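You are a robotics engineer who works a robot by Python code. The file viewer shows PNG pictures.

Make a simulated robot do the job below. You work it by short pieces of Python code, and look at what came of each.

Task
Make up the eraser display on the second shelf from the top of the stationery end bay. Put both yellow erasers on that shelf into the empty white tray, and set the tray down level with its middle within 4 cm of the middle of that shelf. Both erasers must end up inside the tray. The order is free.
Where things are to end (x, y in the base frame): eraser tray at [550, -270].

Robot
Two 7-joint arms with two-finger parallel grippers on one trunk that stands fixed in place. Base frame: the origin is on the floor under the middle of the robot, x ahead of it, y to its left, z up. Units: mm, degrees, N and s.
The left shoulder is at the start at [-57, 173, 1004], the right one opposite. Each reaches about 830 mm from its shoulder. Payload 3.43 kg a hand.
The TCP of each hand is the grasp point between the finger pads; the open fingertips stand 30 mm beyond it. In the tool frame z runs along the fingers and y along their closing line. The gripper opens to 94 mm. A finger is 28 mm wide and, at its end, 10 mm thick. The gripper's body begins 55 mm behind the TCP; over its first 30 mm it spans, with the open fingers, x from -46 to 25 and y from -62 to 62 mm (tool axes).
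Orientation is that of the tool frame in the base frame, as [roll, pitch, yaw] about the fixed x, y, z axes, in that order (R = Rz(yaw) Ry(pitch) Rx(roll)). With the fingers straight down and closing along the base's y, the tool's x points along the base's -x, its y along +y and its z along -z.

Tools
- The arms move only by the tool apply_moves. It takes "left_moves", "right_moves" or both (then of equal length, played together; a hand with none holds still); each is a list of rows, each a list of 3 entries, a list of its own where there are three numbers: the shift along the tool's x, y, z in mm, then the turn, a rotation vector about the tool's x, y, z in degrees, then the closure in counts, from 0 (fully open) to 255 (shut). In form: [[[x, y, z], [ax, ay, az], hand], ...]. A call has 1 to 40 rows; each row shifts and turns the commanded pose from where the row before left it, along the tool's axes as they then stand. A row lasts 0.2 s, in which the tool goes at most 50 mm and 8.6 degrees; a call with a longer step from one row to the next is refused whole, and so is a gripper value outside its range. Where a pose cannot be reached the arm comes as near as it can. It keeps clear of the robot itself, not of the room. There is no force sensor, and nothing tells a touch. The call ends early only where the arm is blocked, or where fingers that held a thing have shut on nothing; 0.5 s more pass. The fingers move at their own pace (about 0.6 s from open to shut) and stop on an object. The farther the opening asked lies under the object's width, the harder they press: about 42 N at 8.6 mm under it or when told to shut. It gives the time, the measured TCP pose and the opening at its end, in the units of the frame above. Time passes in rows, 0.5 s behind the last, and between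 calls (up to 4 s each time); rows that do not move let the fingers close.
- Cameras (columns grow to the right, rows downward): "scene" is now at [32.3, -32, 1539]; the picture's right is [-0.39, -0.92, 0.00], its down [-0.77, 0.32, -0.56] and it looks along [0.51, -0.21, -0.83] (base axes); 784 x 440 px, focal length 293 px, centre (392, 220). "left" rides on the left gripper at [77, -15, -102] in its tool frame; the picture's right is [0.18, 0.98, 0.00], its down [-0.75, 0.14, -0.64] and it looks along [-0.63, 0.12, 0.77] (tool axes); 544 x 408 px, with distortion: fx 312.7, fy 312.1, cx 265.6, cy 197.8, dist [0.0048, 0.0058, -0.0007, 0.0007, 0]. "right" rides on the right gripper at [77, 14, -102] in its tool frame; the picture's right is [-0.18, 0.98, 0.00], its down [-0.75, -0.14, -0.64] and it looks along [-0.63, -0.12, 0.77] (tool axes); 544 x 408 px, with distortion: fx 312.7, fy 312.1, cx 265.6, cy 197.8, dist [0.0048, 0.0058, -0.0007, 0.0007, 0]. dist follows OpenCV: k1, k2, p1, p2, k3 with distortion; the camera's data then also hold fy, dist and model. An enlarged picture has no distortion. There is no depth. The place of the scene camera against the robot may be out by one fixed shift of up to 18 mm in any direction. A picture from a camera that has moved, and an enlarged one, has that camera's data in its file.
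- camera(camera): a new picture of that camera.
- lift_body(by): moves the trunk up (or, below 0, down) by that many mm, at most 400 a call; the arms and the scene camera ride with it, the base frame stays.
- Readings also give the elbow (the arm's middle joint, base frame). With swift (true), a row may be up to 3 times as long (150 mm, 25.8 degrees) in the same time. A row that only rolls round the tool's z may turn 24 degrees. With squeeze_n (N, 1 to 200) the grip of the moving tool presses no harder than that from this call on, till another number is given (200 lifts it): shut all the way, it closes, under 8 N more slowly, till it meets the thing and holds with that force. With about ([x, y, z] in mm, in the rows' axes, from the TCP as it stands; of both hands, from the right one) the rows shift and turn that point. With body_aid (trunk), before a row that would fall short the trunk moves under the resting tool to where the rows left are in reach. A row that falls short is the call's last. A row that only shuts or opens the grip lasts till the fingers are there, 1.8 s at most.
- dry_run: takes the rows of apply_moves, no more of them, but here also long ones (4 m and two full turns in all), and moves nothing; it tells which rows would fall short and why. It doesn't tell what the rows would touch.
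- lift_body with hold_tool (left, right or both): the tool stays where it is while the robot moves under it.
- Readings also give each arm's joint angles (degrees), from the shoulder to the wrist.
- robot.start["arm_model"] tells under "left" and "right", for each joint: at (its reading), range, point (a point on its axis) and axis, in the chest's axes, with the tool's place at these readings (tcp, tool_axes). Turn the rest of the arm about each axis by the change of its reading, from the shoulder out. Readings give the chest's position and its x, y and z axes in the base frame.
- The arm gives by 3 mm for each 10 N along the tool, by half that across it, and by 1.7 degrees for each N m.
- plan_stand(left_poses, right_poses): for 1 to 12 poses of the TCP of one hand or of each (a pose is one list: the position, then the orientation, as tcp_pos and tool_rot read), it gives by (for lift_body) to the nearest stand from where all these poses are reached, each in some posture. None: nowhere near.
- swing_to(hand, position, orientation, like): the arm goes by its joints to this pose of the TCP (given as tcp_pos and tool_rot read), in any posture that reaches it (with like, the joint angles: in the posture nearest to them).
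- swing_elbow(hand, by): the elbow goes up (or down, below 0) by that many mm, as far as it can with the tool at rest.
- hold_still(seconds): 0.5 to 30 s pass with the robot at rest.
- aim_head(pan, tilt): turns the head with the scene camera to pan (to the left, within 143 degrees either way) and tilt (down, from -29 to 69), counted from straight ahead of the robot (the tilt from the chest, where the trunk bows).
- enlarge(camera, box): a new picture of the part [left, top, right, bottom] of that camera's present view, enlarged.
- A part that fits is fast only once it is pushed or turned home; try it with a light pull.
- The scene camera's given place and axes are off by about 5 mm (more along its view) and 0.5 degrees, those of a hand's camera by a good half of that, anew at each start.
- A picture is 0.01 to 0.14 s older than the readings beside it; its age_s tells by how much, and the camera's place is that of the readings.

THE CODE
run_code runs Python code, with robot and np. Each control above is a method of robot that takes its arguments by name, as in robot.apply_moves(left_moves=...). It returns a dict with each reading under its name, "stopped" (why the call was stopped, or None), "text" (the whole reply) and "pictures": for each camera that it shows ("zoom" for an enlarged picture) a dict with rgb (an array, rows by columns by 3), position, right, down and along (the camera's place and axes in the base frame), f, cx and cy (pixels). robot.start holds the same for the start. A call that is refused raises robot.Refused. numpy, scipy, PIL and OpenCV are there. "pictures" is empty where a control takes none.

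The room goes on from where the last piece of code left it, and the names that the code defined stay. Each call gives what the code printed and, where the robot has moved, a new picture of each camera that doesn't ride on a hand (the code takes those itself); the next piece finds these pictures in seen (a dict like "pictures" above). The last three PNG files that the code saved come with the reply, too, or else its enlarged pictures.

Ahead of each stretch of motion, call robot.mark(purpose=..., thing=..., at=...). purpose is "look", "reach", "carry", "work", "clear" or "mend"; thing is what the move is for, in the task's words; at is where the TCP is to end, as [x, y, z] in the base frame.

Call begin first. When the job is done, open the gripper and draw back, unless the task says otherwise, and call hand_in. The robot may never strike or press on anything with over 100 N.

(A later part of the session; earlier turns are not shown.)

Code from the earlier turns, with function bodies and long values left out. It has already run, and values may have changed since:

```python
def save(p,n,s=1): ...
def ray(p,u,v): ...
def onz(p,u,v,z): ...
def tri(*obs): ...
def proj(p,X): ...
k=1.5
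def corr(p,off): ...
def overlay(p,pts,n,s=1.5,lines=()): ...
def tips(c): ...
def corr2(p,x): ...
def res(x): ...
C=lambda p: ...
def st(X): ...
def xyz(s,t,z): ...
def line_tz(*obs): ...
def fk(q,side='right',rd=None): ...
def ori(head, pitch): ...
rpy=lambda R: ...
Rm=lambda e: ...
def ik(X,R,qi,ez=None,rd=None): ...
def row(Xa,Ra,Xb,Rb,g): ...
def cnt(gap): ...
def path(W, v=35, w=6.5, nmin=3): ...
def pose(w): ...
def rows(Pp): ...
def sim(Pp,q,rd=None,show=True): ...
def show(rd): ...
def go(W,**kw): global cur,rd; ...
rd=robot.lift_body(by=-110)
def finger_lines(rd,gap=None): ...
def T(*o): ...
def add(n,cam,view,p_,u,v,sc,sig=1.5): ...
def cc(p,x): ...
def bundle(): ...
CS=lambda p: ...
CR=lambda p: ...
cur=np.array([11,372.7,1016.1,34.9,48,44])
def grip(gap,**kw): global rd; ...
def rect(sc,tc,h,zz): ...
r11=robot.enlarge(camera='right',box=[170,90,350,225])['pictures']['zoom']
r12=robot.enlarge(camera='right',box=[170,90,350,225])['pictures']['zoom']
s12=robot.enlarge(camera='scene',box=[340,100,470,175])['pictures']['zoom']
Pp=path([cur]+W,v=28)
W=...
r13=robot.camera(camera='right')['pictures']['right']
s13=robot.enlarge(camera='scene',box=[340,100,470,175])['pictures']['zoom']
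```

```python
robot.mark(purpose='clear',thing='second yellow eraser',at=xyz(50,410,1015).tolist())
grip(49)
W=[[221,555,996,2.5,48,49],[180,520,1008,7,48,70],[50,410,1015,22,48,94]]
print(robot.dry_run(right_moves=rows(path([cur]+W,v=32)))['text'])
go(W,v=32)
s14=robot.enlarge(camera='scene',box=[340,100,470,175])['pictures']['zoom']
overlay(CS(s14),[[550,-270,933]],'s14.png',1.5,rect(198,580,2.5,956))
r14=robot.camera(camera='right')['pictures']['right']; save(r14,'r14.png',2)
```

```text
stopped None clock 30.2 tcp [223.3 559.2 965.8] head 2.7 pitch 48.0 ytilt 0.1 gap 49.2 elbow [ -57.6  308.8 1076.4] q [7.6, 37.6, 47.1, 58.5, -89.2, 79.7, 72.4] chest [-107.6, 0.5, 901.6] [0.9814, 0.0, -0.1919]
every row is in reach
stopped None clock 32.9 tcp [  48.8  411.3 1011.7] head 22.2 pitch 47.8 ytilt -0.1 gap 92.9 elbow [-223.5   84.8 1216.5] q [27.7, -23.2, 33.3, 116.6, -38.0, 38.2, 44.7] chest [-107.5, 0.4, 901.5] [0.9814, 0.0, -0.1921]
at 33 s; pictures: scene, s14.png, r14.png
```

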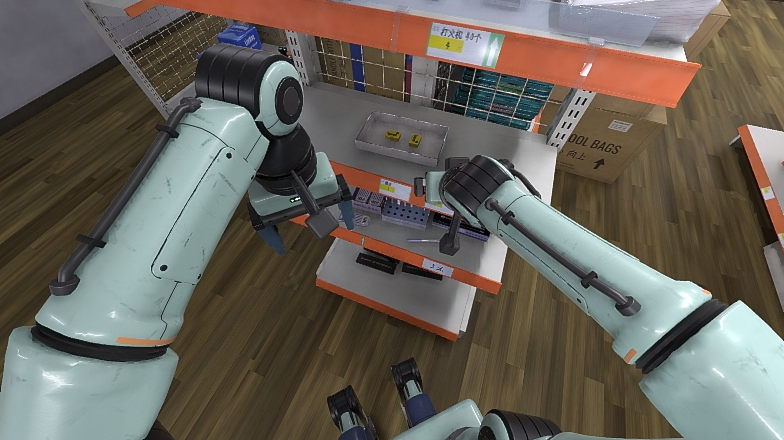

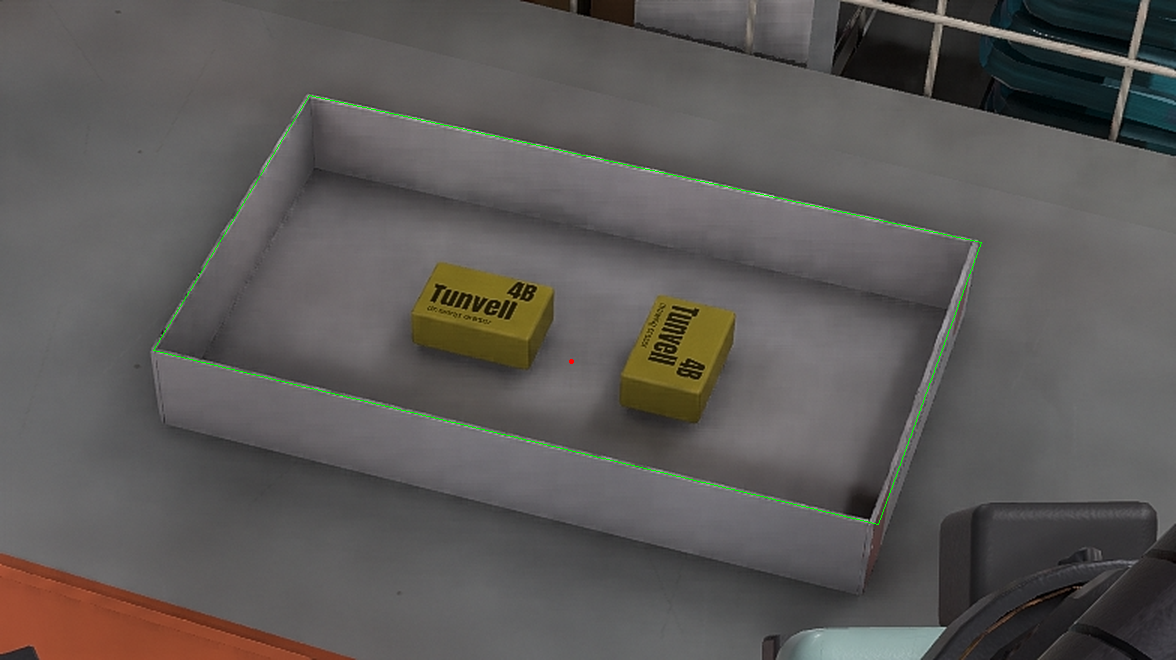

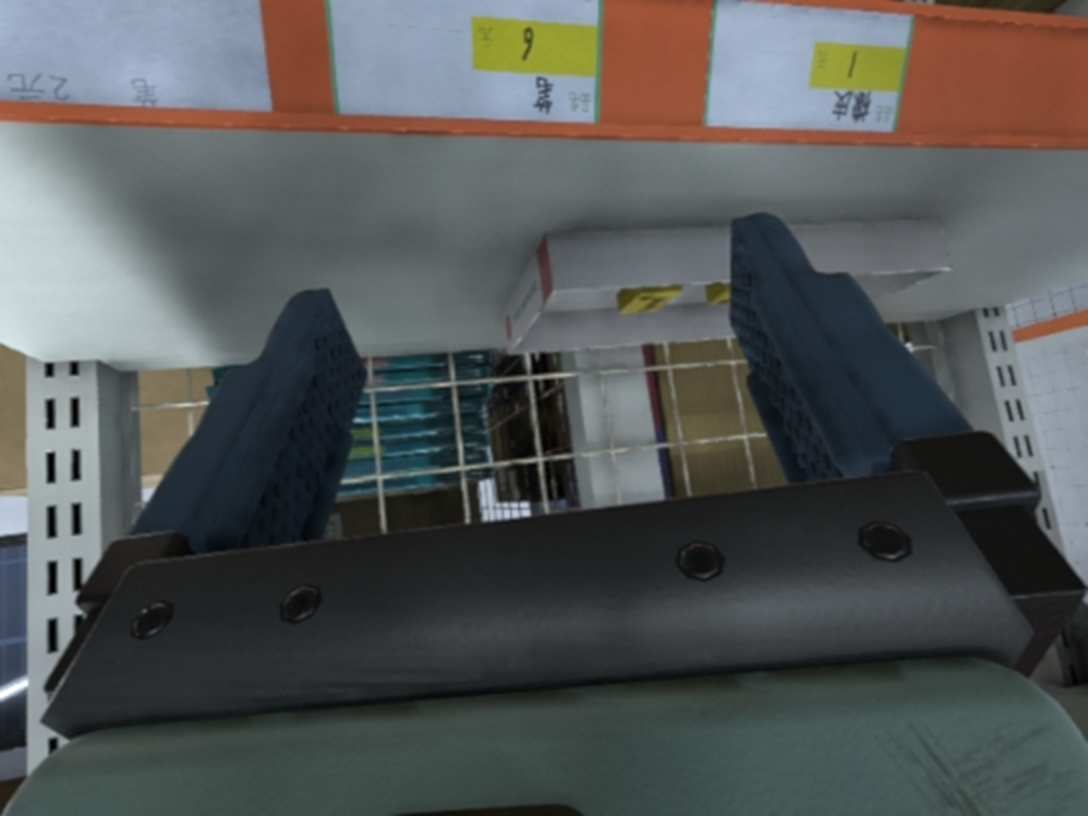

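```python
c=np.array([onz(CS(s14),u/k,v/k,956) for u,v in[(308,95),(979,241),(874,523),(151,349)]]);print(c,c.mean(0),np.linalg.norm(c.mean(0)[:2]-[550,-270]))
```

```text
[[ 660.5 -235.1  956. ]
 [ 525.5 -382.3  956. ]
 [ 440.9 -304.2  956. ]
 [ 576.  -157.   956. ]] [ 550.7 -269.7  956. ] 0.8193150988237666
at 33 s; pictures: none, as the robot has not moved
```

Request:
hand_in()

```text
Handed in.
```

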